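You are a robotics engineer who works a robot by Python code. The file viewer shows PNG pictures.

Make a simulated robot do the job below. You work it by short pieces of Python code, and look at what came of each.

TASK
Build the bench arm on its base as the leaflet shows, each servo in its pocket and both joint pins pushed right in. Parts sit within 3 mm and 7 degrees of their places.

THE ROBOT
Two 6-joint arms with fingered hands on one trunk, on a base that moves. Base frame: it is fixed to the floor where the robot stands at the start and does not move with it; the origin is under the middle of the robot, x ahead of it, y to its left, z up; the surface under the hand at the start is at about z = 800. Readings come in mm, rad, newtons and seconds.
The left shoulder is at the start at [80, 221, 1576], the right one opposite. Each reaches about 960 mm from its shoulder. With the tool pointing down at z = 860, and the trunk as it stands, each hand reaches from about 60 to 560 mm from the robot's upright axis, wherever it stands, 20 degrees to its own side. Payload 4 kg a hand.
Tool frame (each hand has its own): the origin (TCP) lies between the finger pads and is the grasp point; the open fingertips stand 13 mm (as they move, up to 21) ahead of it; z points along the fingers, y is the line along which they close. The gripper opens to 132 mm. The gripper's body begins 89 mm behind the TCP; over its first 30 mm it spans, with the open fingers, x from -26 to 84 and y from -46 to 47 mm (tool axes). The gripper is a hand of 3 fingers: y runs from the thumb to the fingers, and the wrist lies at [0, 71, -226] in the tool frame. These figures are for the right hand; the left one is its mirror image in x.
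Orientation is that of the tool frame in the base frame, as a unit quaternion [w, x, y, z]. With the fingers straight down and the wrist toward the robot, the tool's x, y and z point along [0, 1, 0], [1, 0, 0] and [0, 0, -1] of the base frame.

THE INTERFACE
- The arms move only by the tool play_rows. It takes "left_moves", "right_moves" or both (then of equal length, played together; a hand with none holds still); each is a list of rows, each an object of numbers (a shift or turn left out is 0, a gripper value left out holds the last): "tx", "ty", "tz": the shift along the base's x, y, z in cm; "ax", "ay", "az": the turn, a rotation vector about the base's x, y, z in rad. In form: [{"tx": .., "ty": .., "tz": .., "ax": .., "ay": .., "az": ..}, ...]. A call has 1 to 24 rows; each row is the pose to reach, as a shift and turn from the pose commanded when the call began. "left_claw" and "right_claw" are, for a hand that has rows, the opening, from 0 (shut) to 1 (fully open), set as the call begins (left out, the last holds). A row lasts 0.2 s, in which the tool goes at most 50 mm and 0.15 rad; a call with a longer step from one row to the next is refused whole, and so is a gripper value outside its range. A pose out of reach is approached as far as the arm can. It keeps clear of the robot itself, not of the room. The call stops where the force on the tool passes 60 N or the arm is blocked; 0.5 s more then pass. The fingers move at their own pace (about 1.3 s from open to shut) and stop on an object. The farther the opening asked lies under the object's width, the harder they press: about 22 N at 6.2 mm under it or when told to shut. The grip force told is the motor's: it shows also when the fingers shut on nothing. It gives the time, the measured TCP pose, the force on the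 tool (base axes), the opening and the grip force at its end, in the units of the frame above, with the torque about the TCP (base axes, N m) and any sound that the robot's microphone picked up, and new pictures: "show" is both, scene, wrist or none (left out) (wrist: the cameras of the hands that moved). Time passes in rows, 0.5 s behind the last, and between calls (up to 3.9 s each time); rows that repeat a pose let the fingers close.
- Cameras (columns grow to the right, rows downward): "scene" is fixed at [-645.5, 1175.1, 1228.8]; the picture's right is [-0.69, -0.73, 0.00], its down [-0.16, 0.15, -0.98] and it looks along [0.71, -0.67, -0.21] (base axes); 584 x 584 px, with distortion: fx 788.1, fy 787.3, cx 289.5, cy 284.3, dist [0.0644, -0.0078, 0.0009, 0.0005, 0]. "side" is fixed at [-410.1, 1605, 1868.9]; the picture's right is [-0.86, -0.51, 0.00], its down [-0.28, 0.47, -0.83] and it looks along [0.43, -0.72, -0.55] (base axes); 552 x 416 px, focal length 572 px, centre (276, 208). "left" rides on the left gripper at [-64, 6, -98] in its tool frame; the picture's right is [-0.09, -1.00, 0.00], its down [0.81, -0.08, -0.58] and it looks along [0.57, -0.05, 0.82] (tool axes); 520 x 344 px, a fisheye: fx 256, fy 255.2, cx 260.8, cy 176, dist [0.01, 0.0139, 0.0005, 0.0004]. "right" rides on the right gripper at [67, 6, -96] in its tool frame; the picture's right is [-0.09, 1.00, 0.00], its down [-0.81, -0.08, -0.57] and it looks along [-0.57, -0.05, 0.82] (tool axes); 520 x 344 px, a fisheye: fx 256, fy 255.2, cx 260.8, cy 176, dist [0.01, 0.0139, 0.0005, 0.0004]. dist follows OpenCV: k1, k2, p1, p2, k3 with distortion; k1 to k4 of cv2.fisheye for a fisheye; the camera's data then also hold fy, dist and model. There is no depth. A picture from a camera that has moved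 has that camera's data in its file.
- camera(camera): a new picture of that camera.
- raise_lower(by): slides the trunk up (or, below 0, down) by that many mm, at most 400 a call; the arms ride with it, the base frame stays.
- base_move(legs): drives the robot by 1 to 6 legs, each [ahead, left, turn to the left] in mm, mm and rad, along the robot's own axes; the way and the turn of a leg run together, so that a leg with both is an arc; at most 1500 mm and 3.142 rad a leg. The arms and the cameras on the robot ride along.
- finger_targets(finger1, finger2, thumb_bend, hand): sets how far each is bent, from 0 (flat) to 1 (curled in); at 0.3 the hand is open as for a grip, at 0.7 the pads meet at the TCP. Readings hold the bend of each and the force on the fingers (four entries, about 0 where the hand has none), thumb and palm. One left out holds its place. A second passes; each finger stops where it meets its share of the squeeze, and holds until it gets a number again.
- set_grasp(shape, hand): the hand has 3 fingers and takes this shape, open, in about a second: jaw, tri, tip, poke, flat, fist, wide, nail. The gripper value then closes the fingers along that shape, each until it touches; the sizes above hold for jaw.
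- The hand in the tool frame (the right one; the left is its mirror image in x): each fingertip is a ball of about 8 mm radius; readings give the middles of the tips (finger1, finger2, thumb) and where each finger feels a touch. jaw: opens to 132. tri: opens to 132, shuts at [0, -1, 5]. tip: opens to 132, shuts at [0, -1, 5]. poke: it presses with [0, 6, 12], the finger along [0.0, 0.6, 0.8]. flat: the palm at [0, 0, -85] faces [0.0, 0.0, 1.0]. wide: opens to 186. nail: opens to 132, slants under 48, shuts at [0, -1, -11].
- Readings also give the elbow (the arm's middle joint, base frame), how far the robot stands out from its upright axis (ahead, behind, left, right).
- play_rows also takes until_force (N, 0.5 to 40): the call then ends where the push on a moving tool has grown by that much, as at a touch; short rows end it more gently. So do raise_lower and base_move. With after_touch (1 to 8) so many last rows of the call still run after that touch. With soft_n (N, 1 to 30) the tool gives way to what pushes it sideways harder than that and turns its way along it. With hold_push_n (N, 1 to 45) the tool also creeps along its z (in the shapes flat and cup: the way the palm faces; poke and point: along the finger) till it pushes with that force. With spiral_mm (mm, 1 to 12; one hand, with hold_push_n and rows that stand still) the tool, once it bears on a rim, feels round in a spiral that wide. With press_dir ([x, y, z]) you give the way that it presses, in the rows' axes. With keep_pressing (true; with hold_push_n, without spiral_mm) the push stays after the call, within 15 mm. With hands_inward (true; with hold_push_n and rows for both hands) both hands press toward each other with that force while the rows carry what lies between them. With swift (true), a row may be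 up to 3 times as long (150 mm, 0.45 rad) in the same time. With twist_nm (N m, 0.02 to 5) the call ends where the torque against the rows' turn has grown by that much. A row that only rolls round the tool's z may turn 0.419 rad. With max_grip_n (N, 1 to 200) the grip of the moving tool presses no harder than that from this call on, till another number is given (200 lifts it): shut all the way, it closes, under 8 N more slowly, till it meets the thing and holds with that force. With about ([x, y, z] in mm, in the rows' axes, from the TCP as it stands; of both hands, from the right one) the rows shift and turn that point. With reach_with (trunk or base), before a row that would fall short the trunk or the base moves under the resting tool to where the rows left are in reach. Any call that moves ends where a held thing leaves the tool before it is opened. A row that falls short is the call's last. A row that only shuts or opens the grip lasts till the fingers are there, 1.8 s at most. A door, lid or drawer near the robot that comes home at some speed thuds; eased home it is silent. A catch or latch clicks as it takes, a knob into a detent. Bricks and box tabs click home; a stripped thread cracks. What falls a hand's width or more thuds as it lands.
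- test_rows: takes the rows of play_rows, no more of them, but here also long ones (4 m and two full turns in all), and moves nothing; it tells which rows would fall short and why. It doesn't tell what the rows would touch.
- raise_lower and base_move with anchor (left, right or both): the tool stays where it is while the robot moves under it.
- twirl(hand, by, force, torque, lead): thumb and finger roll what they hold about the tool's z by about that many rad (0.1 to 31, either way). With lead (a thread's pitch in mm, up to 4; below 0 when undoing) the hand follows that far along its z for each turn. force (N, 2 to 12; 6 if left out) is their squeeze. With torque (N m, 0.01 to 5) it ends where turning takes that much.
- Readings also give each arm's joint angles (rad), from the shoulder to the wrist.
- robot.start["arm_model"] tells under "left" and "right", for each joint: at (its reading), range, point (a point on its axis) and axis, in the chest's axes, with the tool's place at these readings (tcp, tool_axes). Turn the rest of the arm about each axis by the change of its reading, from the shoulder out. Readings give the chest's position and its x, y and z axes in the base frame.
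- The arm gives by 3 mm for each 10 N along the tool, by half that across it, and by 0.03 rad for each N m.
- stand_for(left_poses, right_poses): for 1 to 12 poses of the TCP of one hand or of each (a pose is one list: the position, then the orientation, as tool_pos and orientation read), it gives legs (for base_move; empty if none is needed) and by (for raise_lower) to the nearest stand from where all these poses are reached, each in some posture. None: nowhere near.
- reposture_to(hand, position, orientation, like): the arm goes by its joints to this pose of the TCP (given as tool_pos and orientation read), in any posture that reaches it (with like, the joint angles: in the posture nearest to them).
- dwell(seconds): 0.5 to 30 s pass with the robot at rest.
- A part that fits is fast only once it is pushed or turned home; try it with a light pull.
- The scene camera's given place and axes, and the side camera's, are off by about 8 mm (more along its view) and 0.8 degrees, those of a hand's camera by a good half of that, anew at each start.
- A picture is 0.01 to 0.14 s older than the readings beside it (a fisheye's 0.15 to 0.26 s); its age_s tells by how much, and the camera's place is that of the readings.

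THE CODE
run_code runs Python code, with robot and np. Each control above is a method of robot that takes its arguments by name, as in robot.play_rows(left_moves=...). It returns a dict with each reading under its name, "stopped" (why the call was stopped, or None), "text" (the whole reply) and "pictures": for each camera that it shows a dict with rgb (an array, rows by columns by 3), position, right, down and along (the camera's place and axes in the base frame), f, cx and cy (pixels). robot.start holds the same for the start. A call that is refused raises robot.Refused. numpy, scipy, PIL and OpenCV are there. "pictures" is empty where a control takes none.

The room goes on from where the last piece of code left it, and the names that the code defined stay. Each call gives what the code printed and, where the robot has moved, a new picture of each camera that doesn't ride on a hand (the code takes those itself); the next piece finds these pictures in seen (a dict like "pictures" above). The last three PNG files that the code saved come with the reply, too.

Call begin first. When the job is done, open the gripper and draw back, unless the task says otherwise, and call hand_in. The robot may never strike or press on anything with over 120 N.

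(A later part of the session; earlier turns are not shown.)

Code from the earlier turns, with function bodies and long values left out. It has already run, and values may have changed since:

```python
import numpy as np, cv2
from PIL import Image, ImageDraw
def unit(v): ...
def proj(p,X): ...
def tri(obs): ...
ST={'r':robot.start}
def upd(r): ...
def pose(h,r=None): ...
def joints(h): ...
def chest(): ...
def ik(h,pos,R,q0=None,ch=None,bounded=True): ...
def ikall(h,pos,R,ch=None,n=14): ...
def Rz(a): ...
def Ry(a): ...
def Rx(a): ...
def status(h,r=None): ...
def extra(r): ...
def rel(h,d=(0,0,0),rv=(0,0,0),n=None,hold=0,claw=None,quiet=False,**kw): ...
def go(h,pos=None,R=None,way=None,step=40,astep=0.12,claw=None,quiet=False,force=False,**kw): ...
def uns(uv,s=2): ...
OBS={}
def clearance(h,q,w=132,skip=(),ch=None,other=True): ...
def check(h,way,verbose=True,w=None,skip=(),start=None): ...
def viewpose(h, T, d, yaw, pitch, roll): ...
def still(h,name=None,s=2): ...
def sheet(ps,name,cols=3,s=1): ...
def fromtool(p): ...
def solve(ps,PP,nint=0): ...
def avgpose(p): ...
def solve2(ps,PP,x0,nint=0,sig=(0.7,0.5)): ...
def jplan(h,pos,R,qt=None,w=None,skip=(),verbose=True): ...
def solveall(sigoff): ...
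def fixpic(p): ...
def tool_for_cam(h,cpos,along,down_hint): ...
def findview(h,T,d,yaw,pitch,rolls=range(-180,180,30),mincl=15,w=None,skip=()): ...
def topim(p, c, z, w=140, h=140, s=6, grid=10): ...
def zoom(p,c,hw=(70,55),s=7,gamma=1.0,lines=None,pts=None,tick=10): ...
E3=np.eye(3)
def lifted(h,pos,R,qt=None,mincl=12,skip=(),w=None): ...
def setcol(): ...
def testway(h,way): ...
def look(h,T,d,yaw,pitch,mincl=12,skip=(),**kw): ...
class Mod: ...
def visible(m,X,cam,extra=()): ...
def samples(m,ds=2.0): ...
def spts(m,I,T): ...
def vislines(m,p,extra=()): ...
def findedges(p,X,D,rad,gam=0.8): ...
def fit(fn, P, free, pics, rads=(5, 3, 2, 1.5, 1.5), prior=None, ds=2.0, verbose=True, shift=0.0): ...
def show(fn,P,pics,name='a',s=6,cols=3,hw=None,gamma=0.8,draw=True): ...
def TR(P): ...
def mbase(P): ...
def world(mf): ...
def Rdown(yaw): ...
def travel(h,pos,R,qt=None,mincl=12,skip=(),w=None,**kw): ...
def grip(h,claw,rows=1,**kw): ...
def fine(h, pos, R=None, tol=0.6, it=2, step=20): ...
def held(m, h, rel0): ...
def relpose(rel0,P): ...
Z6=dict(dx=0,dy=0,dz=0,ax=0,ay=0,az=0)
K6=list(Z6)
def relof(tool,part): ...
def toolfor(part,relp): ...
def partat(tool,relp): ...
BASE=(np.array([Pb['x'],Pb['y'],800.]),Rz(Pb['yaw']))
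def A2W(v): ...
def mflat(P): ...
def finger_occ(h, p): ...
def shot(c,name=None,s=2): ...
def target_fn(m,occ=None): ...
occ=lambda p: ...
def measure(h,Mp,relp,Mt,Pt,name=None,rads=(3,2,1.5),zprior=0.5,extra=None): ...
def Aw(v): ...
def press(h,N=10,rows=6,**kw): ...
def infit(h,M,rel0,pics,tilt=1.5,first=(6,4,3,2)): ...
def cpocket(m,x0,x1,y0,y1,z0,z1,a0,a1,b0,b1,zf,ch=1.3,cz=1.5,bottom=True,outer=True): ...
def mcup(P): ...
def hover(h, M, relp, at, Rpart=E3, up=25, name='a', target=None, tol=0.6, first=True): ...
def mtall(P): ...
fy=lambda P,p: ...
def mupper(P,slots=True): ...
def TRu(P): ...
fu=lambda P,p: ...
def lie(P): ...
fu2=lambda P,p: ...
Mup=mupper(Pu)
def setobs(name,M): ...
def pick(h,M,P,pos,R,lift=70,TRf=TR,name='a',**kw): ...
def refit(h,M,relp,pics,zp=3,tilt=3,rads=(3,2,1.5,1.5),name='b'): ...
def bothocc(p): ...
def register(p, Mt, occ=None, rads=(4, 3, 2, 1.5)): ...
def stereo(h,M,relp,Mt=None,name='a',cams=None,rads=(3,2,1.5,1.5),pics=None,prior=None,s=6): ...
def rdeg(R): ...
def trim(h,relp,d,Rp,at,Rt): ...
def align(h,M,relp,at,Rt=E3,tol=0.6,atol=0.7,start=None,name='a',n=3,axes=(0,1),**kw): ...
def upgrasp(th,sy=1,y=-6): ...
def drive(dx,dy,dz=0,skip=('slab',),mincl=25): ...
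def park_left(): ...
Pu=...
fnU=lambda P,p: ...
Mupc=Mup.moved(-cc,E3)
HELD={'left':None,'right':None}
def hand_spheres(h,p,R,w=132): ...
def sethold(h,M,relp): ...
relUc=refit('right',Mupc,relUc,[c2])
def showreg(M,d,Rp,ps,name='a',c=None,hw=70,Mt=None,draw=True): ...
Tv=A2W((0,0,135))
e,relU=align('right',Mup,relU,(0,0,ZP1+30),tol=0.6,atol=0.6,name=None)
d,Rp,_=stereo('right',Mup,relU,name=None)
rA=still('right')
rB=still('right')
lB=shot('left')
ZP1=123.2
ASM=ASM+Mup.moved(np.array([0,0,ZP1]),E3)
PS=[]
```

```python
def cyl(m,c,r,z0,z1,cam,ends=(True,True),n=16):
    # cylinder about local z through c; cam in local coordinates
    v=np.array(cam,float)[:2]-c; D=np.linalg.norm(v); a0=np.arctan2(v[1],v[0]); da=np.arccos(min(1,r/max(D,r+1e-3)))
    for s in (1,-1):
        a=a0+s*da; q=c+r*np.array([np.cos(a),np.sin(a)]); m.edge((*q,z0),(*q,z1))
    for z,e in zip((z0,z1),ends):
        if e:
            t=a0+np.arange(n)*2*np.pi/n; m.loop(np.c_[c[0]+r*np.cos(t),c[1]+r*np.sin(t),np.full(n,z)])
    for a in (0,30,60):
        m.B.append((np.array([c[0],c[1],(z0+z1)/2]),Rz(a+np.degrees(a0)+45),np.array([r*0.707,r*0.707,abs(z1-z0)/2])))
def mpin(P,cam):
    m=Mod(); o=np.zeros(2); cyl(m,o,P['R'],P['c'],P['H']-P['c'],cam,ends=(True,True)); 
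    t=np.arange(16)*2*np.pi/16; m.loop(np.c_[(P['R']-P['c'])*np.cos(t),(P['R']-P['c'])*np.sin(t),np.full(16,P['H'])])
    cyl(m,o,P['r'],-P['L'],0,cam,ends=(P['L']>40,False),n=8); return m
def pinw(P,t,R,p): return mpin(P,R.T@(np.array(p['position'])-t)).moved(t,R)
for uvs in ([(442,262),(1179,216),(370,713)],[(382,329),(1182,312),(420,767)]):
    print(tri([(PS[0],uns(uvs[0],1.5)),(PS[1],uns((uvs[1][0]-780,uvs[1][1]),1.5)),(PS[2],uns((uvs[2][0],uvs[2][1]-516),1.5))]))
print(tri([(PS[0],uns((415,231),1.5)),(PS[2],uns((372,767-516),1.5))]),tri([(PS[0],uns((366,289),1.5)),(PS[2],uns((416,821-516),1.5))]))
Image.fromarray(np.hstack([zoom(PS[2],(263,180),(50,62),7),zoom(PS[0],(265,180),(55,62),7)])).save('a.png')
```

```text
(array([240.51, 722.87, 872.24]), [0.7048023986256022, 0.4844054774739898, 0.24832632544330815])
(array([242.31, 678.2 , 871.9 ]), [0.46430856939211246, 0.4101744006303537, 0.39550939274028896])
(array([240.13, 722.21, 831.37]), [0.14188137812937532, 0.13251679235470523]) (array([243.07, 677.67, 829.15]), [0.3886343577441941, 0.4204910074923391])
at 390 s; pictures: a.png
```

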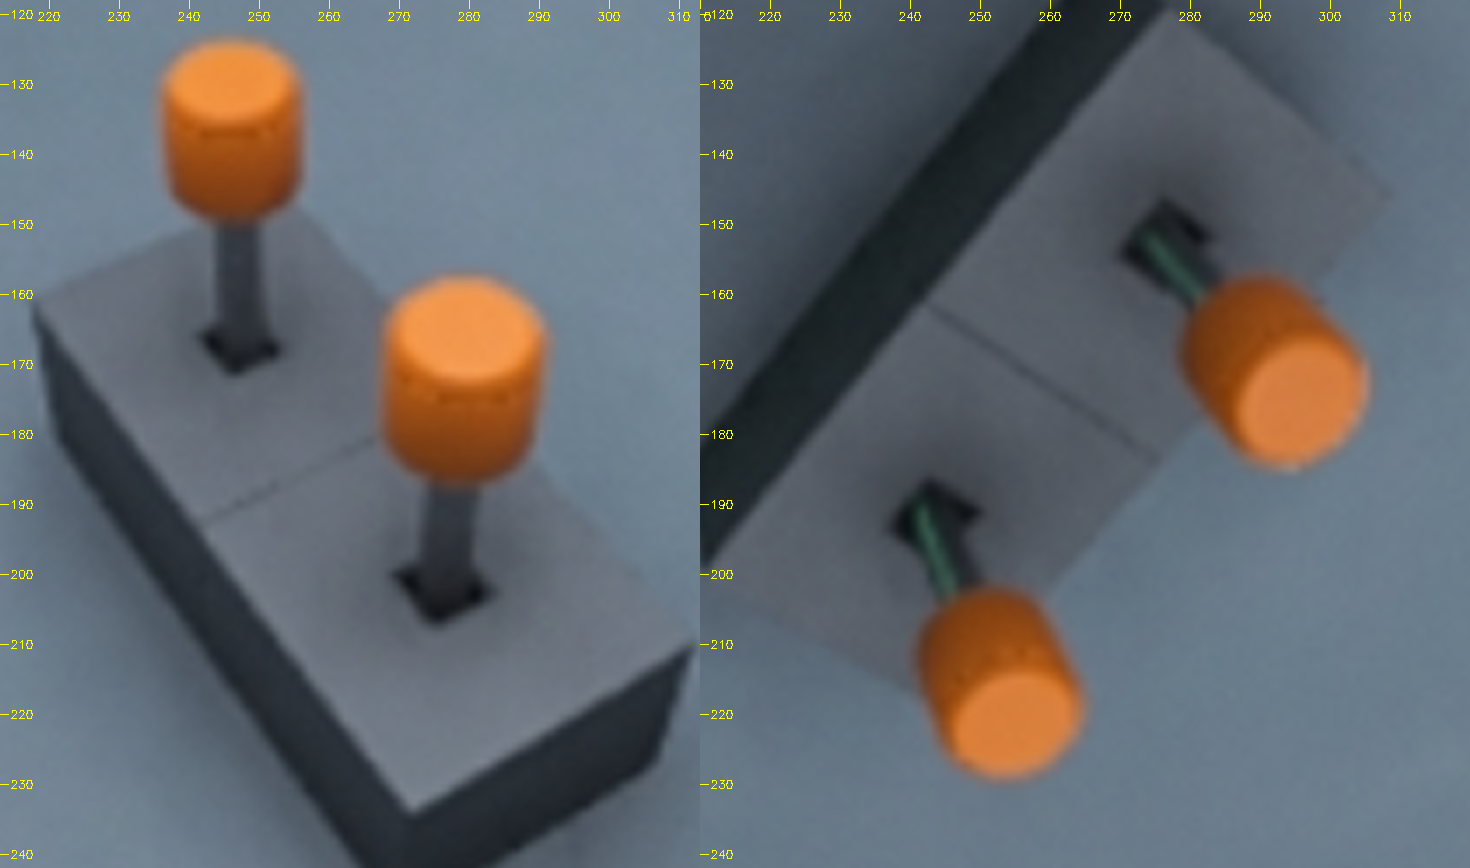

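```python
def mpin(P,cam):
    m=Mod(); o=np.zeros(2); cyl(m,o,P['R'],0,P['H']-P['c'],cam,ends=(True,False))
    t=np.arange(16)*2*np.pi/16; m.loop(np.c_[(P['R']-P['c2'])*np.cos(t),(P['R']-P['c2'])*np.sin(t),np.full(16,P['H'])])
    cyl(m,o,P['r'],-P['L'],0,cam,ends=(False,False),n=8); return m
fp=lambda P,p: pinw(P,*TR(P),p)
PIN=[]
for xy in ((240.5,722.8),(242.3,678.2)):
    P=dict(x=xy[0],y=xy[1],z=856,yaw=0,rx=0,ry=0,R=7.5,H=16,c=2,c2=1,r=3,L=24)
    P=fit(fp,P,['x','y','z','R','H','r','c2','rx','ry'],PS,rads=(3,2,1.5,1.5),ds=1.5,prior=dict(rx=2,ry=2)); PIN.append(P)
show(fp,PIN[1],PS,'a',s=10)
OBS['holder']=((241.4,700.3,815),Rz(2.4),(20,45,15.5)); OBS['pin0']=((PIN[0]['x'],PIN[0]['y'],850),E3,(8,8,22)); OBS['pin1']=((PIN[1]['x'],PIN[1]['y'],850),E3,(8,8,22))
def Rhor(roll):
    # tool z along the pin hole; roll 0: tool y up, 90: tool y to the left (+y)
    z=Aw((0,1,0)); y=np.cos(np.radians(roll))*np.array([0,0,1.])+np.sin(np.radians(roll))*Aw((-1,0,0)); return np.array([np.cross(y,z),y,z]).T
cp,cR=chest()
for dz in (0,-100):
  ch=(cp+[0,0,dz],cR); print('trunk',dz)
  for yw in range(-180,180,45):
    print(' pick',yw,[(q.round(2).tolist(),round(m,2)) for q,m in ikall('left',np.array([242,678,870.]),Rdown(yw),ch,n=5) if m>0.1])
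  for roll in (-90,-45,0,45,90,135):
    print(' ins',roll,[[(q.round(2).tolist(),round(m,2),{k:round(v) for k,v in clearance('left',q,15,ch=ch,skip=('slab','base','fork','strut'),other=False).items() if v<40}) for q,m in ikall('left',A2W((0,yy,ZP1)),Rhor(roll),ch,n=5) if m>0.1] for yy in (-110,-40)])
```

```text
x=239.97(0.1) y=722.63(0.1) z=860.17(0.5) R=7.68(0.1) H=14.40(0.6) r=2.91(0.2) c2=0.95(0.2) rx=-0.36(0.6) ry=0.25(0.6) | n 142 med 0.15
x=241.99(0.1) y=678.03(0.1) z=860.27(0.4) R=7.73(0.1) H=14.40(0.5) r=2.94(0.1) c2=0.84(0.2) rx=-0.44(0.5) ry=0.52(0.5) | n 168 med 0.15
trunk 0
 pick -180 []
 pick -135 [([-0.08, -0.32, 0.0, 1.68, -0.64, -0.97, -2.01], 0.83), ([-0.08, -0.32, 0.0, 1.68, 2.51, 0.97, 1.13], 0.36)]
 pick -90 [([-0.14, -0.19, 0.0, 1.57, -0.69, -1.52, -1.34], 0.49), ([-0.14, -0.19, 0.0, 1.57, 2.45, 1.52, 1.8], 0.41)]
 pick -45 []
 pick 0 []
 pick 45 []
 pick 90 [([0.33, -0.15, 0.0, 1.54, -2.48, 1.64, -1.94], 0.37), ([0.33, -0.15, 0.0, 1.54, 0.66, -1.64, 1.2], 0.37)]
 pick 135 [([0.32, -0.29, 0.0, 1.66, -2.45, 1.12, -1.33], 0.41), ([0.32, -0.29, 0.0, 1.66, 0.69, -1.12, 1.81], 0.86)]
 ins -90 [[], []]
 ins -45 [[], []]
 ins 0 [[([-1.37, 0.23, 0.0, 0.76, 2.13, 1.1, -1.18], 0.49, {}), ([-1.37, 0.23, 0.0, 0.76, -1.01, -1.1, 1.96], 0.49, {})], [([-1.2, 0.3, 0.0, 0.65, 2.05, 0.96, -1.22], 0.61, {'box': 40}), ([-1.2, 0.3, 0.0, 0.65, -1.09, -0.96, 1.92], 0.62, {'box': 40})]]
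 ins 45 [[([-1.35, 0.11, 0.0, 0.84, 1.62, 0.74, -0.23], 0.52, {})], [([-1.16, 0.18, 0.0, 0.74, 1.46, 0.58, -0.18], 0.71, {'box': 40})]]
 ins 90 [[([-1.34, 0.34, 0.0, 0.23, -2.37, -1.14, -1.96], 0.2, {}), ([-1.34, 0.35, 0.0, 0.21, 0.77, 1.14, 1.19], 0.18, {})], []]
 ins 135 [[], []]
trunk -100
 pick -180 []
 pick -135 [([-0.08, -0.37, 0.0, 2.01, -0.55, -1.21, -2.19], 0.55), ([-0.08, -0.37, 0.0, 2.01, 2.59, 1.21, 0.95], 0.27)]
 pick -90 [([-0.14, -0.23, 0.0, 1.9, -0.7, -1.74, -1.53], 0.27), ([-0.14, -0.23, 0.0, 1.9, 2.44, 1.74, 1.61], 0.27)]
 pick -45 []
 pick 0 []
 pick 45 []
 pick 90 [([0.33, -0.19, 0.0, 1.87, -2.45, 1.87, -1.76], 0.14), ([0.33, -0.19, 0.0, 1.87, 0.69, -1.87, 1.38], 0.14)]
 pick 135 [([0.32, -0.34, 0.0, 1.99, -2.51, 1.34, -1.15], 0.35), ([0.32, -0.34, 0.0, 1.99, 0.63, -1.34, 1.99], 0.58)]
 ins -90 [[], [([-1.25, 0.61, 0.0, 0.21, -1.27, -1.87, 0.8], 0.14, {'table': 33, 'gplate': 1}), ([-1.25, 0.61, 0.0, 0.21, 1.87, 1.87, -2.34], 0.14, {'table': 33, 'gplate': 1})]]
 ins -45 [[([-1.39, 0.23, 0.0, 1.03, 2.15, 1.76, -2.02], 0.25, {}), ([-1.39, 0.23, 0.0, 1.03, -0.99, -1.76, 1.12], 0.25, {})], [([-1.24, 0.28, 0.0, 0.96, 2.1, 1.62, -2.08], 0.38, {'gplate': 24}), ([-1.24, 0.28, 0.0, 0.96, -1.04, -1.62, 1.06], 0.38, {'gplate': 24})]]
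 ins 0 [[([-1.37, 0.05, 0.0, 1.32, 2.25, 1.33, -1.51], 0.5, {}), ([-1.37, 0.05, 0.0, 1.32, -0.89, -1.33, 1.63], 0.5, {})], [([-1.2, 0.1, 0.0, 1.26, 2.25, 1.19, -1.62], 0.62, {'box': 40}), ([-1.2, 0.1, 0.0, 1.26, -0.9, -1.19, 1.53], 0.67, {'box': 40})]]
 ins 45 [[([-1.35, -0.06, 0.0, 1.38, 1.99, 0.83, -0.74], 0.52, {}), ([-1.35, -0.06, 0.0, 1.38, -1.15, -0.83, 2.4], 0.52, {})], [([-1.15, -0.01, 0.0, 1.33, 2.02, 0.65, -0.86], 0.71, {'box': 40}), ([-1.15, -0.01, 0.0, 1.33, -1.12, -0.65, 2.29], 0.71, {'box': 40})]]
 ins 90 [[([-1.34, -0.05, 0.0, 1.21, -2.03, -0.78, -2.54], 0.47, {}), ([-1.34, -0.05, 0.0, 1.21, 1.12, 0.78, 0.61], 0.53, {})], [([-1.13, 0.0, 0.0, 1.15, -2.23, -0.62, -2.37], 0.63, {}), ([-1.13, 0.0, 0.0, 1.15, 0.91, 0.62, 0.77], 0.73, {})]]
 ins 135 [[([-1.35, 0.11, 0.0, 0.84, -2.38, -1.36, -1.6], 0.48, {}), ([-1.35, 0.11, 0.0, 0.84, 0.76, 1.36, 1.54], 0.52, {})], [([-1.16, 0.18, 0.0, 0.74, -2.53, -1.28, -1.45], 0.33, {}), ([-1.16, 0.18, 0.0, 0.74, 0.61, 1.28, 1.69], 0.71, {})]]
at 390 s; pictures: a.png
```

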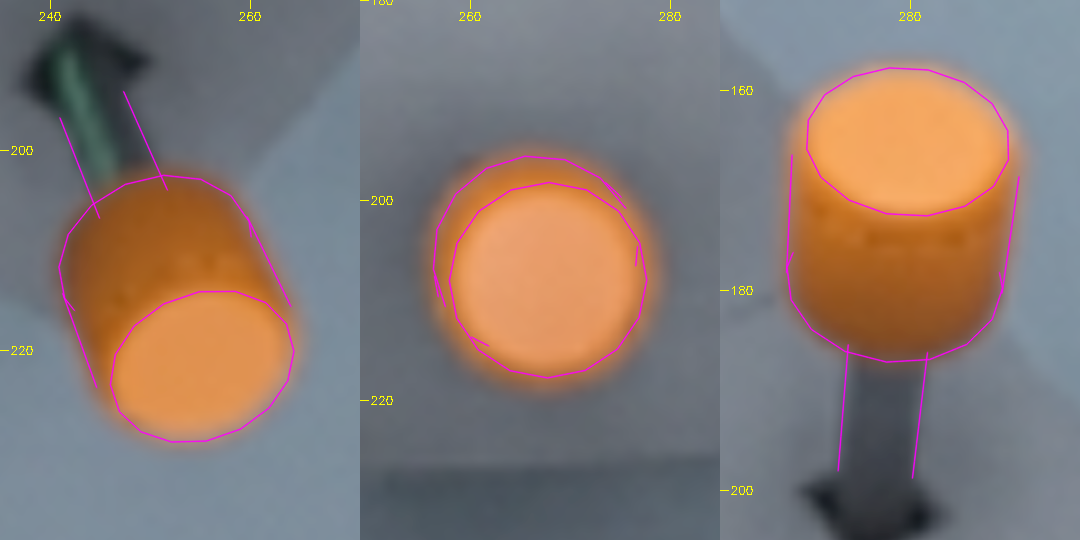

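```python
ZP2=ZP1+Pu['z3']-17.3+37.1; print(ZP2)
for x,y,z in ((-130,300,1476),(-200,250,1476),(-200,330,1476),(-250,250,1426),(-250,330,1426)):
    ch=(np.array([x+2,y,z]),E3); OBS['col']=((x-123,y,1000),E3,(80,90,700)); print(x,y,z)
    for nm,pos,R,q0 in (('pick',np.array([242,678,872.]),Rdown(-135),[-0.08,-0.32,0,1.68,-0.64,-0.97,-2.01]),('h1',A2W((0,-110,ZP1)),Rhor(90),[-1.34,-0.05,0,1.21,-2.03,-0.78,-2.54]),('h1in',A2W((0,-40,ZP1)),Rhor(90),[-1.34,-0.05,0,1.21,-2.03,-0.78,-2.54]),('h1r60',A2W((0,-110,ZP1)),Rhor(115),[-1.34,-0.05,0,1.21,-2.03,-0.78,-2.54]),('h2',A2W((-45,-110,ZP2)),Rhor(90),[-1.34,-0.05,0,1.21,-2.03,-0.78,-2.54])):
        q,e,m=ik('left',pos,R,np.array(q0),ch); print('   ',nm,q,round(e,1),round(m,2),{k:round(v) for k,v in clearance('left',q,15,ch=ch,skip=('slab','base','fork','strut','box','pin0','pin1','holder'),other=False).items() if v<50})
setcol()
```

```text
229.8733615937688
-130 300 1476
    pick [ 0.42 -0.31  0.    1.96 -0.27 -1.   -2.71] 0.0 0.29 {'col': 38}
    h1 [-1.18 -0.36  0.    1.46 -2.23 -0.69 -2.35] 0.0 0.63 {}
    h1in [-0.89 -0.28  0.    1.4  -2.64 -0.5  -2.01] 0.0 0.22 {'gplate': 46}
    h1r60 [-1.19 -0.29  0.    1.3  -2.46 -1.   -1.82] 0.0 0.41 {}
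    h2 [-1.08 -0.58  0.    1.93 -2.02 -0.48 -2.64] 0.0 0.37 {}
-200 250 1476
    pick [ 0.47 -0.08  0.    1.75 -0.24 -1.01 -2.77] 0.0 0.23 {}
    h1 [-0.76 -0.35  0.    1.46 -2.86 -0.48 -1.82] 4.4 0.0 {}
    h1in [-0.66 -0.21  0.    1.37 -2.86 -0.4  -1.82] 23.3 0.0 {}
    h1r60 [-0.79 -0.29  0.    1.31 -2.86 -0.85 -1.46] 5.8 0.0 {}
    h2 [-0.65 -0.54  0.    1.92 -2.86 -0.19 -1.84] 13.5 0.0 {}
-200 330 1476
    pick [ 0.25 -0.16  0.    1.83 -0.38 -1.08 -2.53] 0.0 0.48 {}
    h1 [-0.97 -0.21  0.    1.35 -2.48 -0.53 -2.15] 0.0 0.38 {}
    h1in [-0.77 -0.1   0.    1.24 -2.86 -0.44 -1.82] 0.6 0.0 {'gplate': 46}
    h1r60 [-0.98 -0.15  0.    1.18 -2.67 -0.89 -1.65] 0.0 0.2 {}
    h2 [-0.86 -0.42  0.    1.84 -2.2  -0.25 -2.5 ] 0.0 0.5 {}
-250 250 1426
    pick [ 0.41  0.05  0.    1.76 -0.26 -1.16 -2.74] 0.0 0.26 {}
    h1 [-0.67 -0.32  0.    1.61 -2.86 -0.28 -1.83] 14.0 0.0 {}
    h1in [-0.58 -0.16  0.    1.5  -2.86 -0.21 -1.84] 29.4 0.0 {}
    h1r60 [-0.7  -0.27  0.    1.48 -2.86 -0.64 -1.48] 16.4 0.0 {}
    h2 [-0.42 -0.46  0.    2.04 -1.7   0.24 -3.  ] 5.7 0.0 {}
-250 330 1426
    pick [ 0.21 -0.02  0.    1.83 -0.38 -1.23 -2.55] 0.0 0.45 {}
    h1 [-0.82 -0.19  0.    1.49 -2.58 -0.32 -2.11] 0.0 0.29 {}
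    h1in [-0.69 -0.06  0.    1.37 -2.86 -0.26 -1.84] 7.5 0.0 {'gplate': 47}
    h1r60 [-0.84 -0.15  0.    1.35 -2.78 -0.68 -1.58] 0.0 0.08 {}
    h2 [-0.7  -0.35  0.    1.92 -1.71 -0.05 -3.  ] 3.1 0.0 {}
at 390 s; pictures: none, as the robot has not moved
```

```python
pre=(np.array([PIN[1]['x'],PIN[1]['y'],925.]),Rdown(-135))
q=ik('left',*pre,np.array([-0.08,-0.32,0,1.68,-0.64,-0.97,-2.01]))[0]
travel('left',*pre,qt=q,mincl=15)
r=upd(robot.raise_lower(by=-100,anchor='both')); setcol(); extra(r); status('right')
grip('left',0.27,5)
a=still('left','a')
P=fit(fp,PIN[1],['x','y','z'],[a]+PS,rads=(4,3,2,1.5),ds=1.5)
P1=fit(fp,P,['x','y'],[a],rads=(4,3,2,1.5),ds=1.5); show(fp,P1,[a],'b',s=10)
```

```text
left p [242.  678.  924.6] z [-0.01 -0.   -1.  ] y [-0.71 -0.7   0.01] F [-0.2, -0.7, -1.0] T [-0.03, -0.01, 0.02] w 132.0 gf 0.0 q [-0.089, -0.363, 0.0, 1.88, -0.578, -1.101, -2.119] stop None
  >> left joints allow a turn about the tool's z of: [0.524, -1.396]
right p [ 399.6  119.  1041.9] z [ 0.72  0.04 -0.69] y [ 0.05 -1.   -0.  ] F [-0.1, 0.4, 0.0] T [0.0, -0.02, 0.01] w 55.8 gf 0.0 q [0.527, -0.089, 0.0, 2.066, -2.135, 1.674, -2.175] stop None
left p [241.7 678.1 925.7] z [-0.01 -0.   -1.  ] y [-0.71 -0.7   0.01] F [-0.1, -0.1, -0.8] T [0.0, -0.02, 0.01] w 37.1 gf 0.0 q [-0.089, -0.37, 0.0, 2.166, -0.525, -1.34, -2.272] stop None
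  tips [[-12.5, 25.8, 5.2], [11.9, 25.8, 5.1], [0.1, -27.3, 3.7]] ff [0.0, 0.0, 0.0, 0.0, 0.0, 0.0]
  >> left joints allow a turn about the tool's z of: [0.524, -0.873]
x=242.06(0.1) y=678.04(0.1) z=860.29(0.2) | n 223 med 0.2
x=242.70(0.2) y=677.95(0.2) | n 50 med 0.19
at 402 s; pictures: scene, side, a.png, b.png
```

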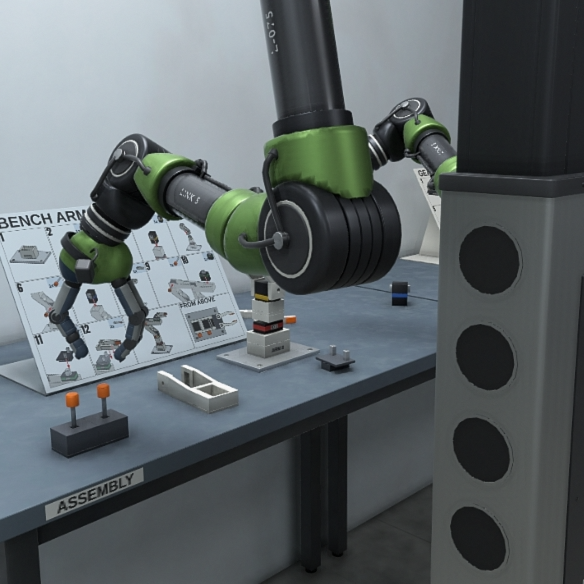

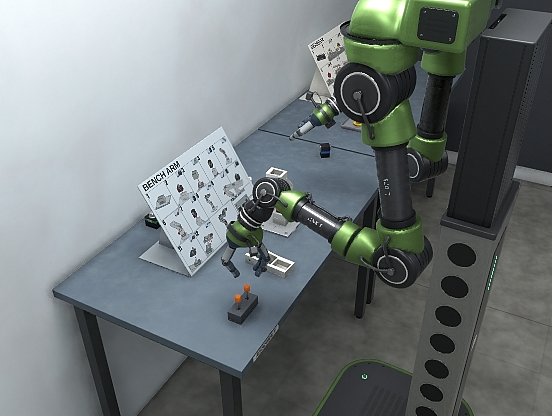

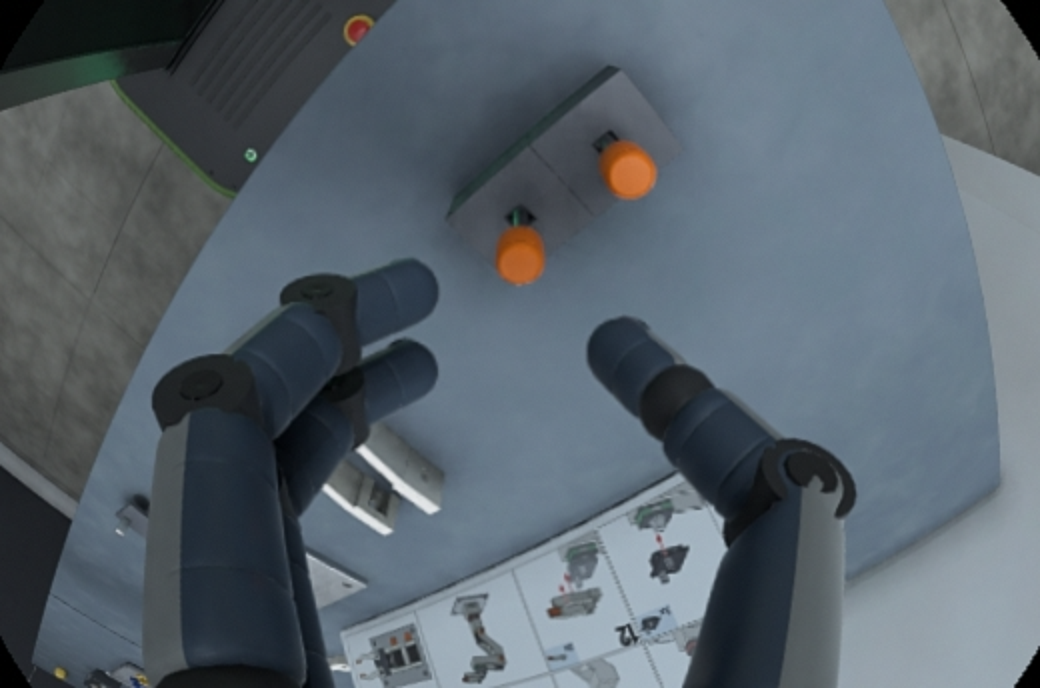

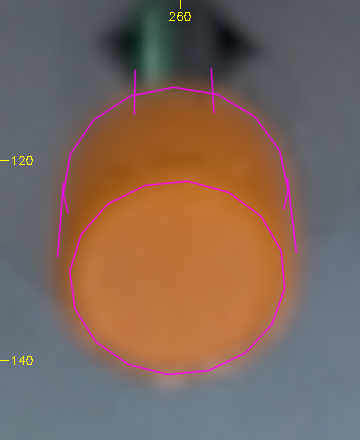

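```python
def tipim(p):
    im=zoom(p,(260,160),(110,60),7,0.7,tick=20); tp,tR=p['tool']
    for t in p['tips']:
        X=tp+tR@np.array(t); d=X-p['position']; D=np.linalg.norm(d); u=unit(np.cross(d,[0.3,0.2,1])); v=unit(np.cross(d,u))
        C=np.array([X+8*(u*np.cos(a)+v*np.sin(a)) for a in np.linspace(0,2*np.pi,30)]); uv=(proj(p,C)-[150,100])*7
        cv2.polylines(im,[np.round(uv).astype(np.int32)],True,(255,0,255),1,cv2.LINE_AA)
    return im
rr=still('right')
Image.fromarray(np.vstack([tipim(a),tipim(rr)])).save('a.png')
```

```text
at 402 s; pictures: scene, side, a.png
```

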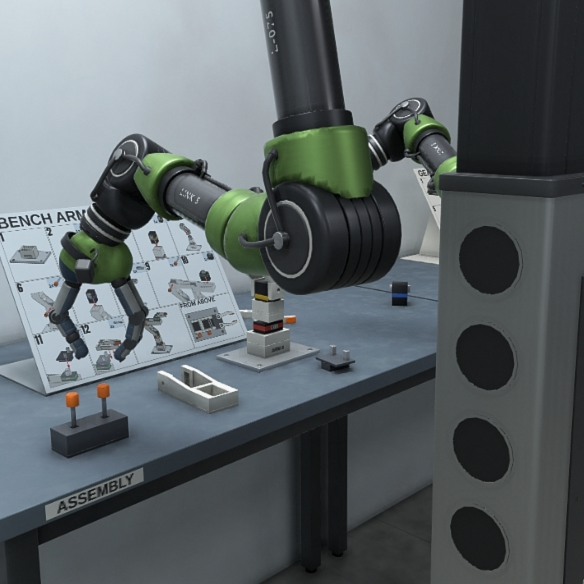

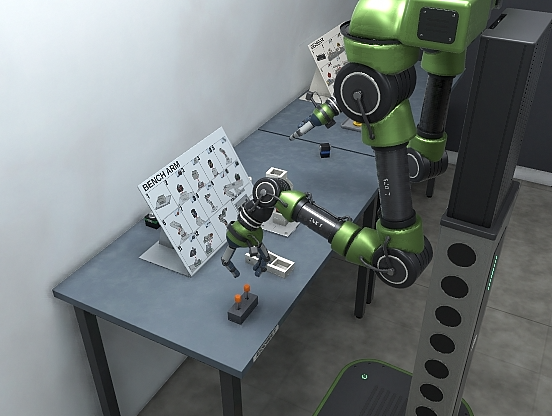

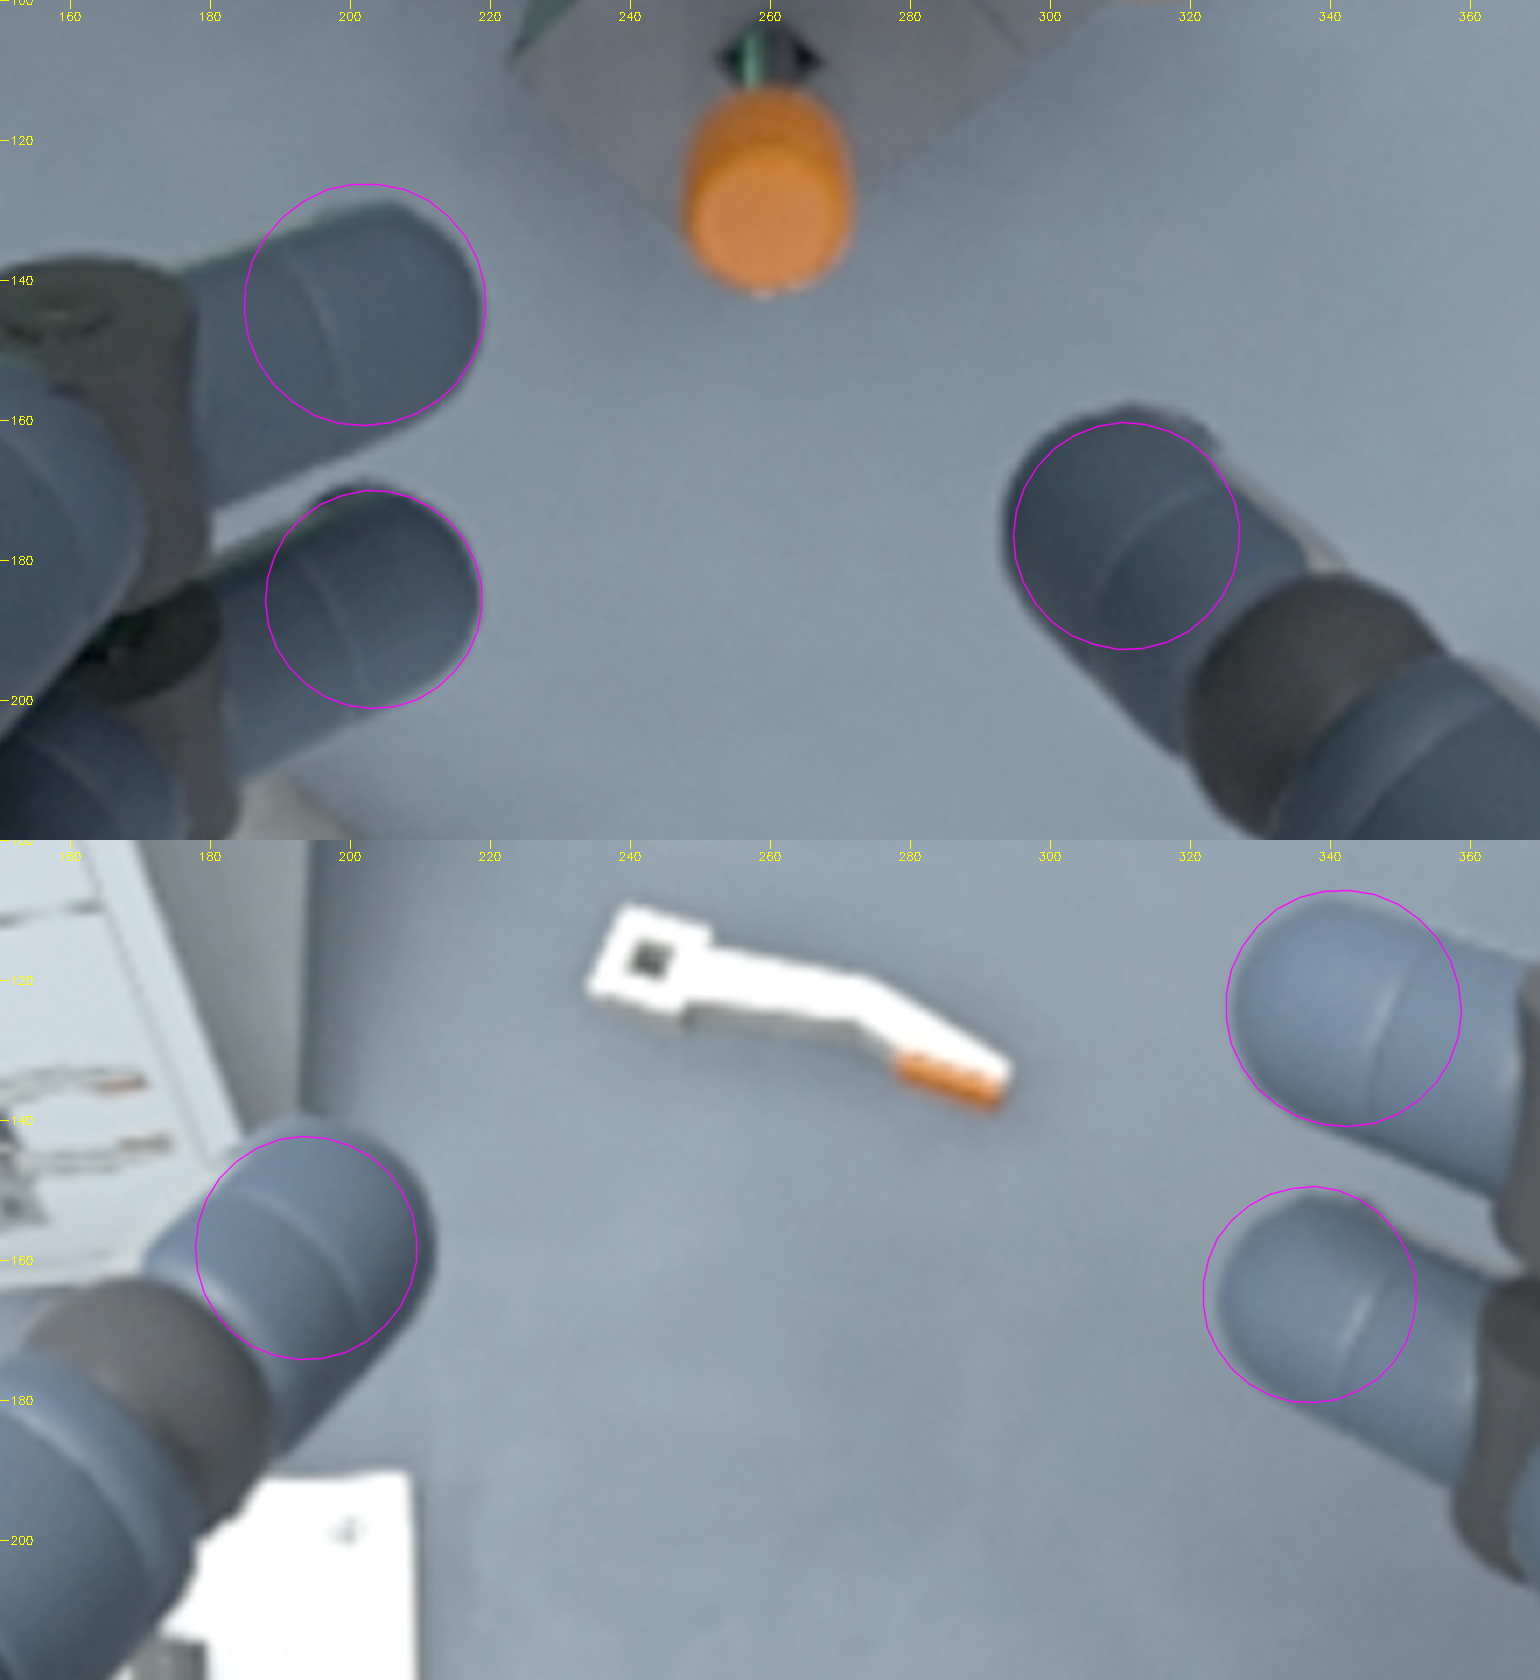

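```python
PINP=dict(PIN[1]); Rg=Rdown(-135)
pos=np.array([242.3,678.0,872.3])-2.3*Rg[:,1]
b0=fine('left',pos,Rg,it=2,step=10)
fpo=lambda P,p: pinw(P,*TR(P),p)+finger_occ('left',p)
P1=fit(fpo,dict(P1,rx=0,ry=0),['x','y'],[b0],rads=(5,4,3,2,1.5),ds=1.5); rel0=relof(b0['tool'],TR(P1)); print(rel0[0])
grip('left',0,8); b1=still('left')
r=rel('left',(0,0,36),n=9); r=rel('left',(0,0,45),n=3)
c=still('left')
Image.fromarray(np.hstack([zoom(p,(258,145),(45,60),6,0.8,tick=20) for p in (b0,b1,c)])).save('a.png')
```

```text
fine left [244.03 679.51 871.99] err [-0.11  0.12  0.31] [ 0.13  0.21 -0.06] F [-0.3, 0.5, 0.7]
x=242.64(0.1) y=679.00(0.1) | n 59 med 0.19
[-0.67  1.36 11.7 ]
left p [244.2 679.5 871.5] z [ 0. -0. -1.] y [-0.71 -0.71  0.  ] F [-0.2, -0.4, 0.6] T [-0.01, 0.04, 0.02] w 8.9 gf 21.8 q [-0.084, -0.375, 0.0, 2.016, -0.553, -1.201, -2.183] stop None
  tips [[-12.8, 9.1, 4.8], [12.1, 8.0, 3.8], [-0.3, -11.8, 1.4]] ff [11.4, 10.2, 0.0, 0.0, 18.7, 0.0]
  >> left joints allow a turn about the tool's z of: [0.524, -1.222]
left p [244.6 679.  906.9] z [ 0. -0. -1.] y [-0.71 -0.71  0.  ] F [0.2, 0.5, -0.2] T [0.0, 0.02, -0.03] w 9.0 gf 22.1 q [-0.08, -0.374, 0.0, 2.119, -0.536, -1.286, -2.241] stop None
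  >> left joints allow a turn about the tool's z of: [0.524, -1.047]
left p [243.1 678.9 953.5] z [ 0. -0. -1.] y [-0.71 -0.71  0.  ] F [0.5, -0.2, 0.0] T [-0.01, 0.0, 0.02] w 9.0 gf 21.8 q [-0.084, -0.358, 0.0, 2.241, -0.52, -1.407, -2.309] stop None
  >> left joints allow a turn about the tool's z of: [0.524, -0.873]
at 413 s; pictures: scene, side, a.png
```

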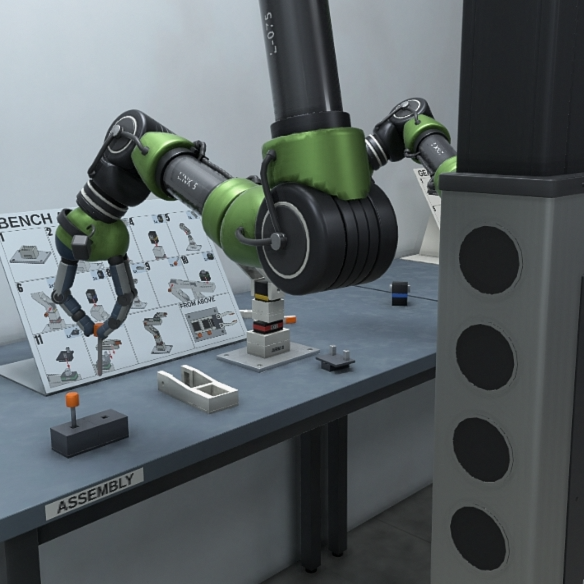

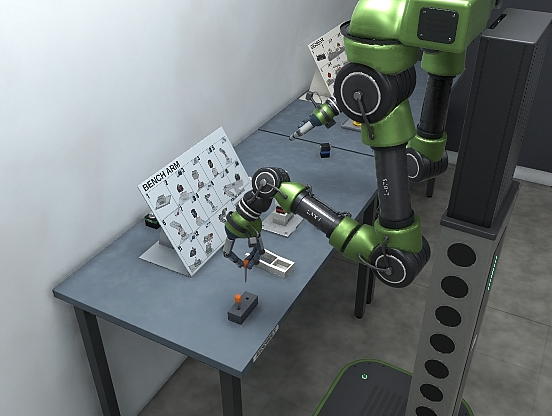

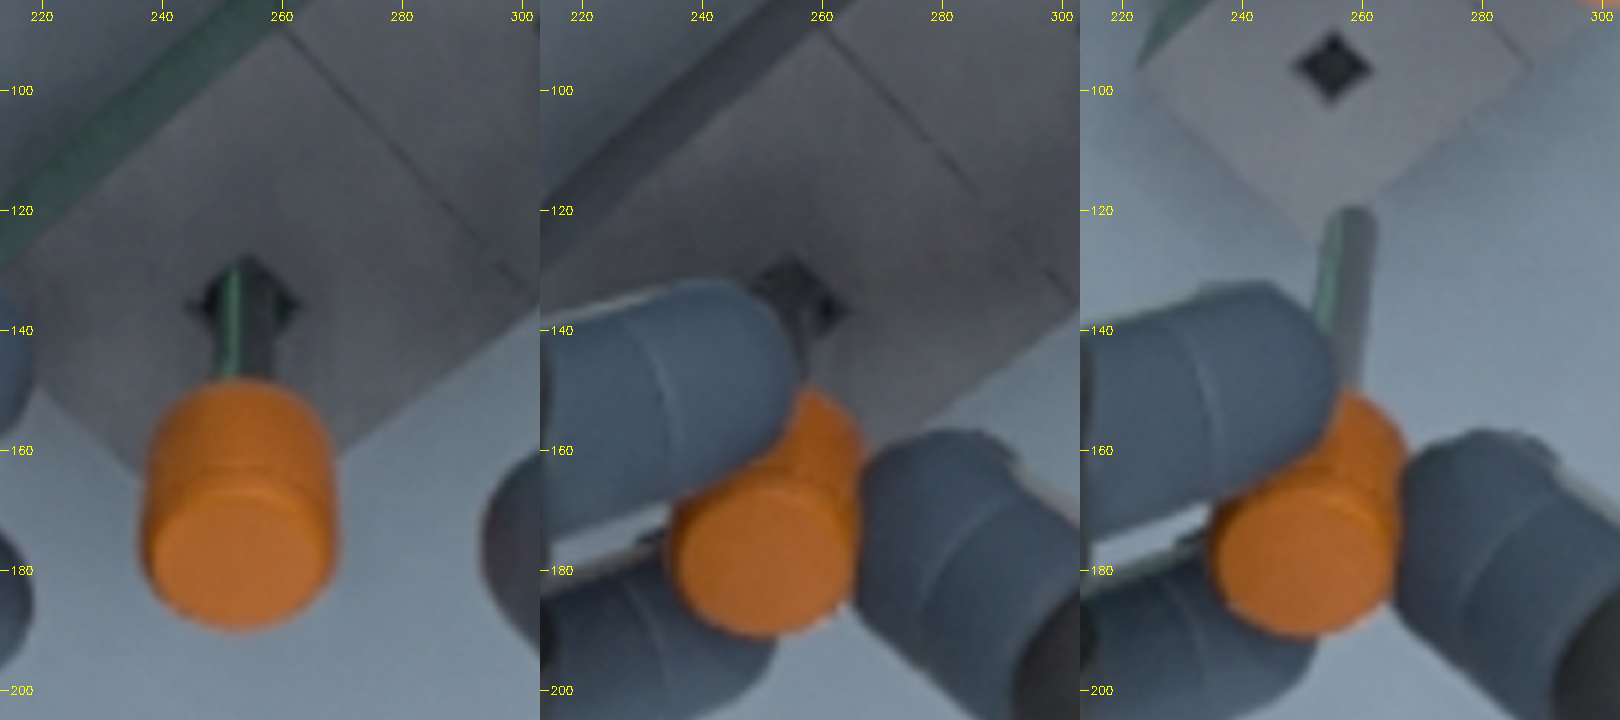

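```python
del OBS['pin1']
PINP.update(L=55,H=15.5,R=7.8,r=2.95,c=2,c2=1.2)
HELD['left']=np.array([[0,0,z] for z in (20,30,40,50,60,68.)])
pre=(A2W((0,-120,ZP1)),Rhor(90))
q=ik('left',*pre,np.array([-1.34,-0.05,0,1.21,-2.03,-0.78,-2.54]))[0]; print(q)
way=lifted('left',*pre,qt=q,mincl=18); print({k:round(v) for k,v in ST['cl'].items() if v<60}); 
if way:
    print(np.array([w[0] for w in way[::3]])); print(testway('left',way))
```

```text
[-1.37 -0.05  0.    1.2  -2.01 -0.81 -2.54]
path not clear {'base': 13, 'fork': 11, 'box': 5, 'strut': -1}
{'base': 13, 'slab': 37, 'fork': 11, 'box': 5, 'strut': -1, 'pin0': 40}
at 413 s; pictures: none, as the robot has not moved
```

```python
mid=(A2W((-120,-190,ZP1+25)),Rhor(90))
qm=ik('left',*mid,q)[0]; print(qm)
w1=lifted('left',*mid,qt=qm,mincl=18); print({k:round(v) for k,v in ST['cl'].items() if v<60})
way=w1+[(A2W((0,-150,ZP1)),Rhor(90)),pre]
check('left',way); ok,t=testway('left',way); print(t)
```

```text
[-1.63 -0.4   0.    1.57 -1.82 -1.03 -2.68]
{'holder': 50, 'slab': 28, 'col': 57, 'pin0': 36}
check left err 0.0 margin 0.23 q [-1.37 -0.05  0.    1.2  -2.01 -0.81 -2.54] {'base': 25, 'holder': 50, 'slab': 28, 'col': 57, 'fork': 23, 'strut': 23, 'pin0': 36}
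every row is in reach
left fingertips at the last pose, as now bent (base frame): [[246.0, 289.0, 935.0], [245.0, 288.0, 911.0], [244.0, 269.0, 923.0]]
at 413 s; pictures: scene, side
```

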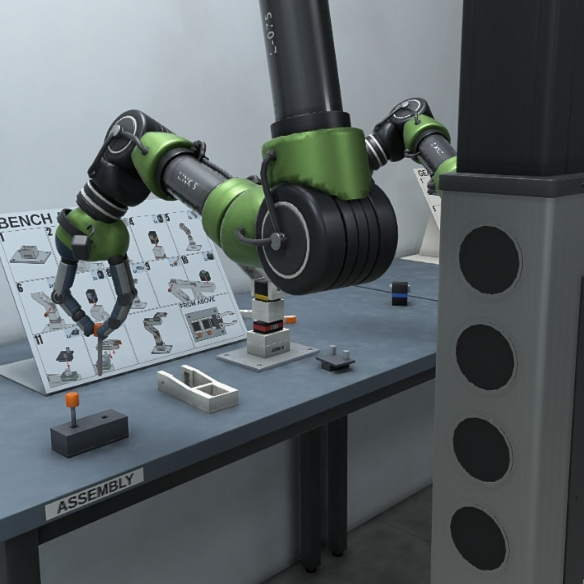

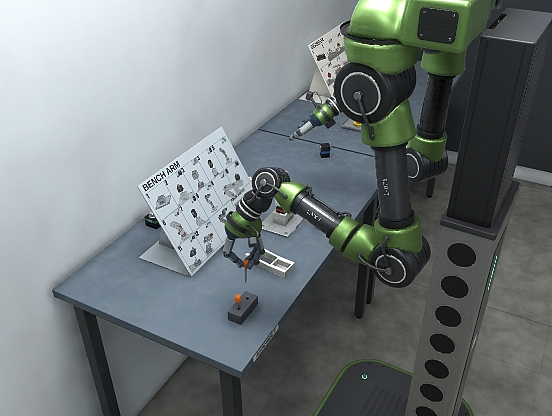

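```python
go('left',way=way,force=True,step=25,astep=0.09)
l1=still('left','a'); print(ST['r']['left_fingertips'])
Tv=A2W((0,-50,ZP1))
for yaw,pitch in ((92,10),(92,20),(75,15),(110,15),(60,15)):
    b=findview('right',Tv,200,yaw,pitch,mincl=20)
    if b: print(yaw,pitch,round(b[0],1),b[1][0],b[2],b[3],{k:round(v) for k,v in clearance('right',b[2],56).items() if v<70})
print(joints('right'))
```

```text
left p [241.6 279.9 922.1] z [ 1.    0.04 -0.  ] y [-0.04  1.    0.  ] F [0.5, 0.3, 0.0] T [0.01, 0.0, -0.02] w 8.3 gf 22.5 q [-1.374, -0.056, 0.0, 1.206, -2.007, -0.808, -2.546] stop None
  >> left joints allow a turn about the tool's z of: [0.175, -1.396]
[[-12.3, 8.4, 3.7], [12.1, 8.0, 3.8], [-0.5, -12.0, 3.0]]
92 10 2.3 [319.81 201.98 929.59] [ 0.69 -0.13  0.    1.41 -1.34  1.62 -1.62] -60 {'base': 37, 'gplate': 63, 'slab': 32, 'fork': 49, 'strut': 48, 'other': 68}
92 20 2.0 [319.72 204.32 943.59] [ 0.66 -0.19  0.    1.61 -1.46  1.56 -1.61] -60 {'base': 39, 'slab': 49, 'fork': 48, 'strut': 47, 'other': 68}
75 15 2.2 [299.18 203.91 940.8 ] [ 0.74 -0.24  0.    1.37 -1.16  1.78 -2.23] -90 {'base': 54, 'gplate': 61, 'slab': 32, 'col': 57, 'fork': 60, 'strut': 59, 'other': 65}
110 15 2.2 [339.76 207.47 934.5 ] [ 0.53  0.02  0.    1.53 -1.77  1.57 -1.08] -30 {'base': 22, 'slab': 45, 'fork': 34, 'strut': 34, 'other': 69}
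60 15 3.9 [262.39 219.7  942.48] [ 0.47 -0.11  0.    1.83 -2.68  1.7   0.84] 60 {'base': 67, 'slab': 50, 'other': 27}
[ 0.53 -0.09  0.    2.06 -2.13  1.67 -2.17]
at 427 s; pictures: scene, side, a.png
```

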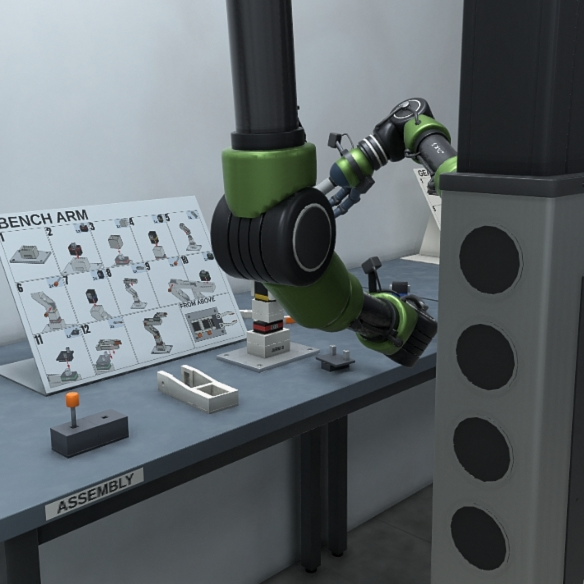

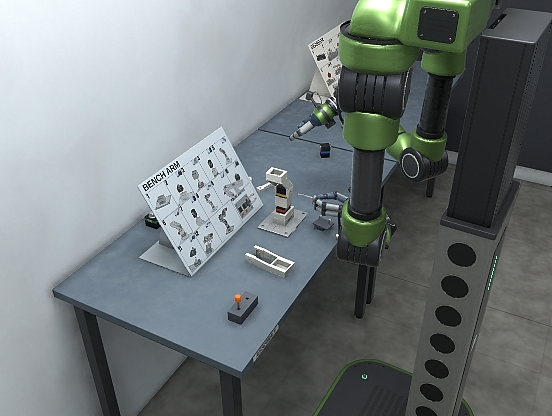

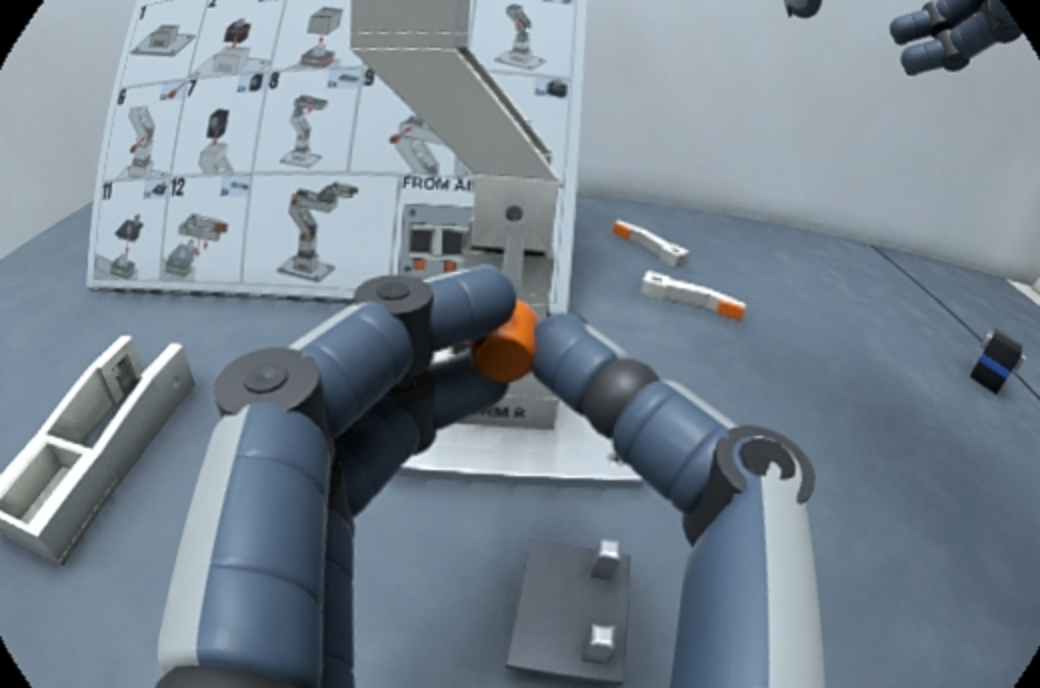

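```python
r1=look('right',Tv,210,92,12,mincl=25)
l1=shot('left')
def pinfit(relp,pics,free=('dx','dy','dz','ax','ay'),rads=(5,4,3,2,1.5,1.5),dims=(),Mt=None,name='a',hw=45,c=None,h='left',prior=None):
    Mt=Mt or ASM; pl=[p for p in pics if p['cam']==h]; tool=pl[0]['tool'] if pl else pics[0]['other']
    pp=partat(tool,relp); ps=[register(p,Mt,pinw(PINP,*pp,p)) for p in pics]
    pl=[p for p in ps if p['cam']==h]
    if pl: tool=pl[0]['tool']; pp=partat(tool,relp)
    Mw=Mt.moved(*BASE).occ()
    def mp(P,p):
        t,R=relpose(pp,P); Q=dict(PINP); Q.update({k:P[k] for k in dims}); m=mpin(Q,R.T@(np.array(p['position'])-t))
        v=unit((R.T@(np.array(p['position'])-t))*[1,1,0]); u=np.cross(v,[0,0,1])
        m.edge(np.array([0,0,-Q['L']])-1.4*u,np.array([0,0,-Q['L']])+1.4*u)
        return m.moved(t,R)
    fn=lambda P,p: mp(P,p)+Mw+bothocc(p)
    D=fit(fn,dict(Z6,**{k:PINP[k] for k in dims}),list(free)+list(dims),ps,rads=rads,ds=1.0,prior=prior or dict(dx=3,dy=3,dz=2,ax=4,ay=4))
    for k in dims: PINP[k]=D[k]
    pw=relpose(pp,D); d=BASE[1].T@(pw[0]-BASE[0]); ax=-BASE[1].T@pw[1][:,2]
    tip=d+ax*PINP['L']; print('reg',[p['reg'][:3] for p in ps],'head',d,'tip',tip,'axis deg (x,z)',np.degrees(ax[[0,2]]))
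    if name:
        ims=[]
        for p in ps:
            m=mp(D,p)+Mt.moved(*BASE)+bothocc(p); uv=proj(p,A2W((d+tip)/2+[0,8,0] if c is None else c))[0]
            w=hw+12 if p['cam']!=h else hw
            ims.append(cv2.resize(zoom(p,uv,(w,w),8,0.8,lines=vislines(m,p),tick=20),(780,780)))
        sheet(ims,name,len(ims),1)
    ST['ps']=ps
    return d,ax,relof(tool,pw)
relP=(np.array([-0.5,1.2,11.7]),Rx(180+4))
print(relP[1][:,2])
d,ax,relP2=pinfit(relP,[l1,r1],dims=('L',))
```

```text
[ 0.    0.07 -1.  ]
dx=0.94(0.2) dy=-0.18(0.2) dz=-0.31(0.2) ax=-1.77(0.3) ay=-0.91(0.3) L=54.44(1.3) | n 144 med 0.25
reg [array([ 0.13, -0.71,  1.09]), array([-0.06, -1.28,  0.08])] head [  -1.95 -106.63  121.54] tip [  0.9  -52.27 120.97] axis deg (x,z) [ 3.   -0.61]
at 433 s; pictures: scene, side, a.png
```

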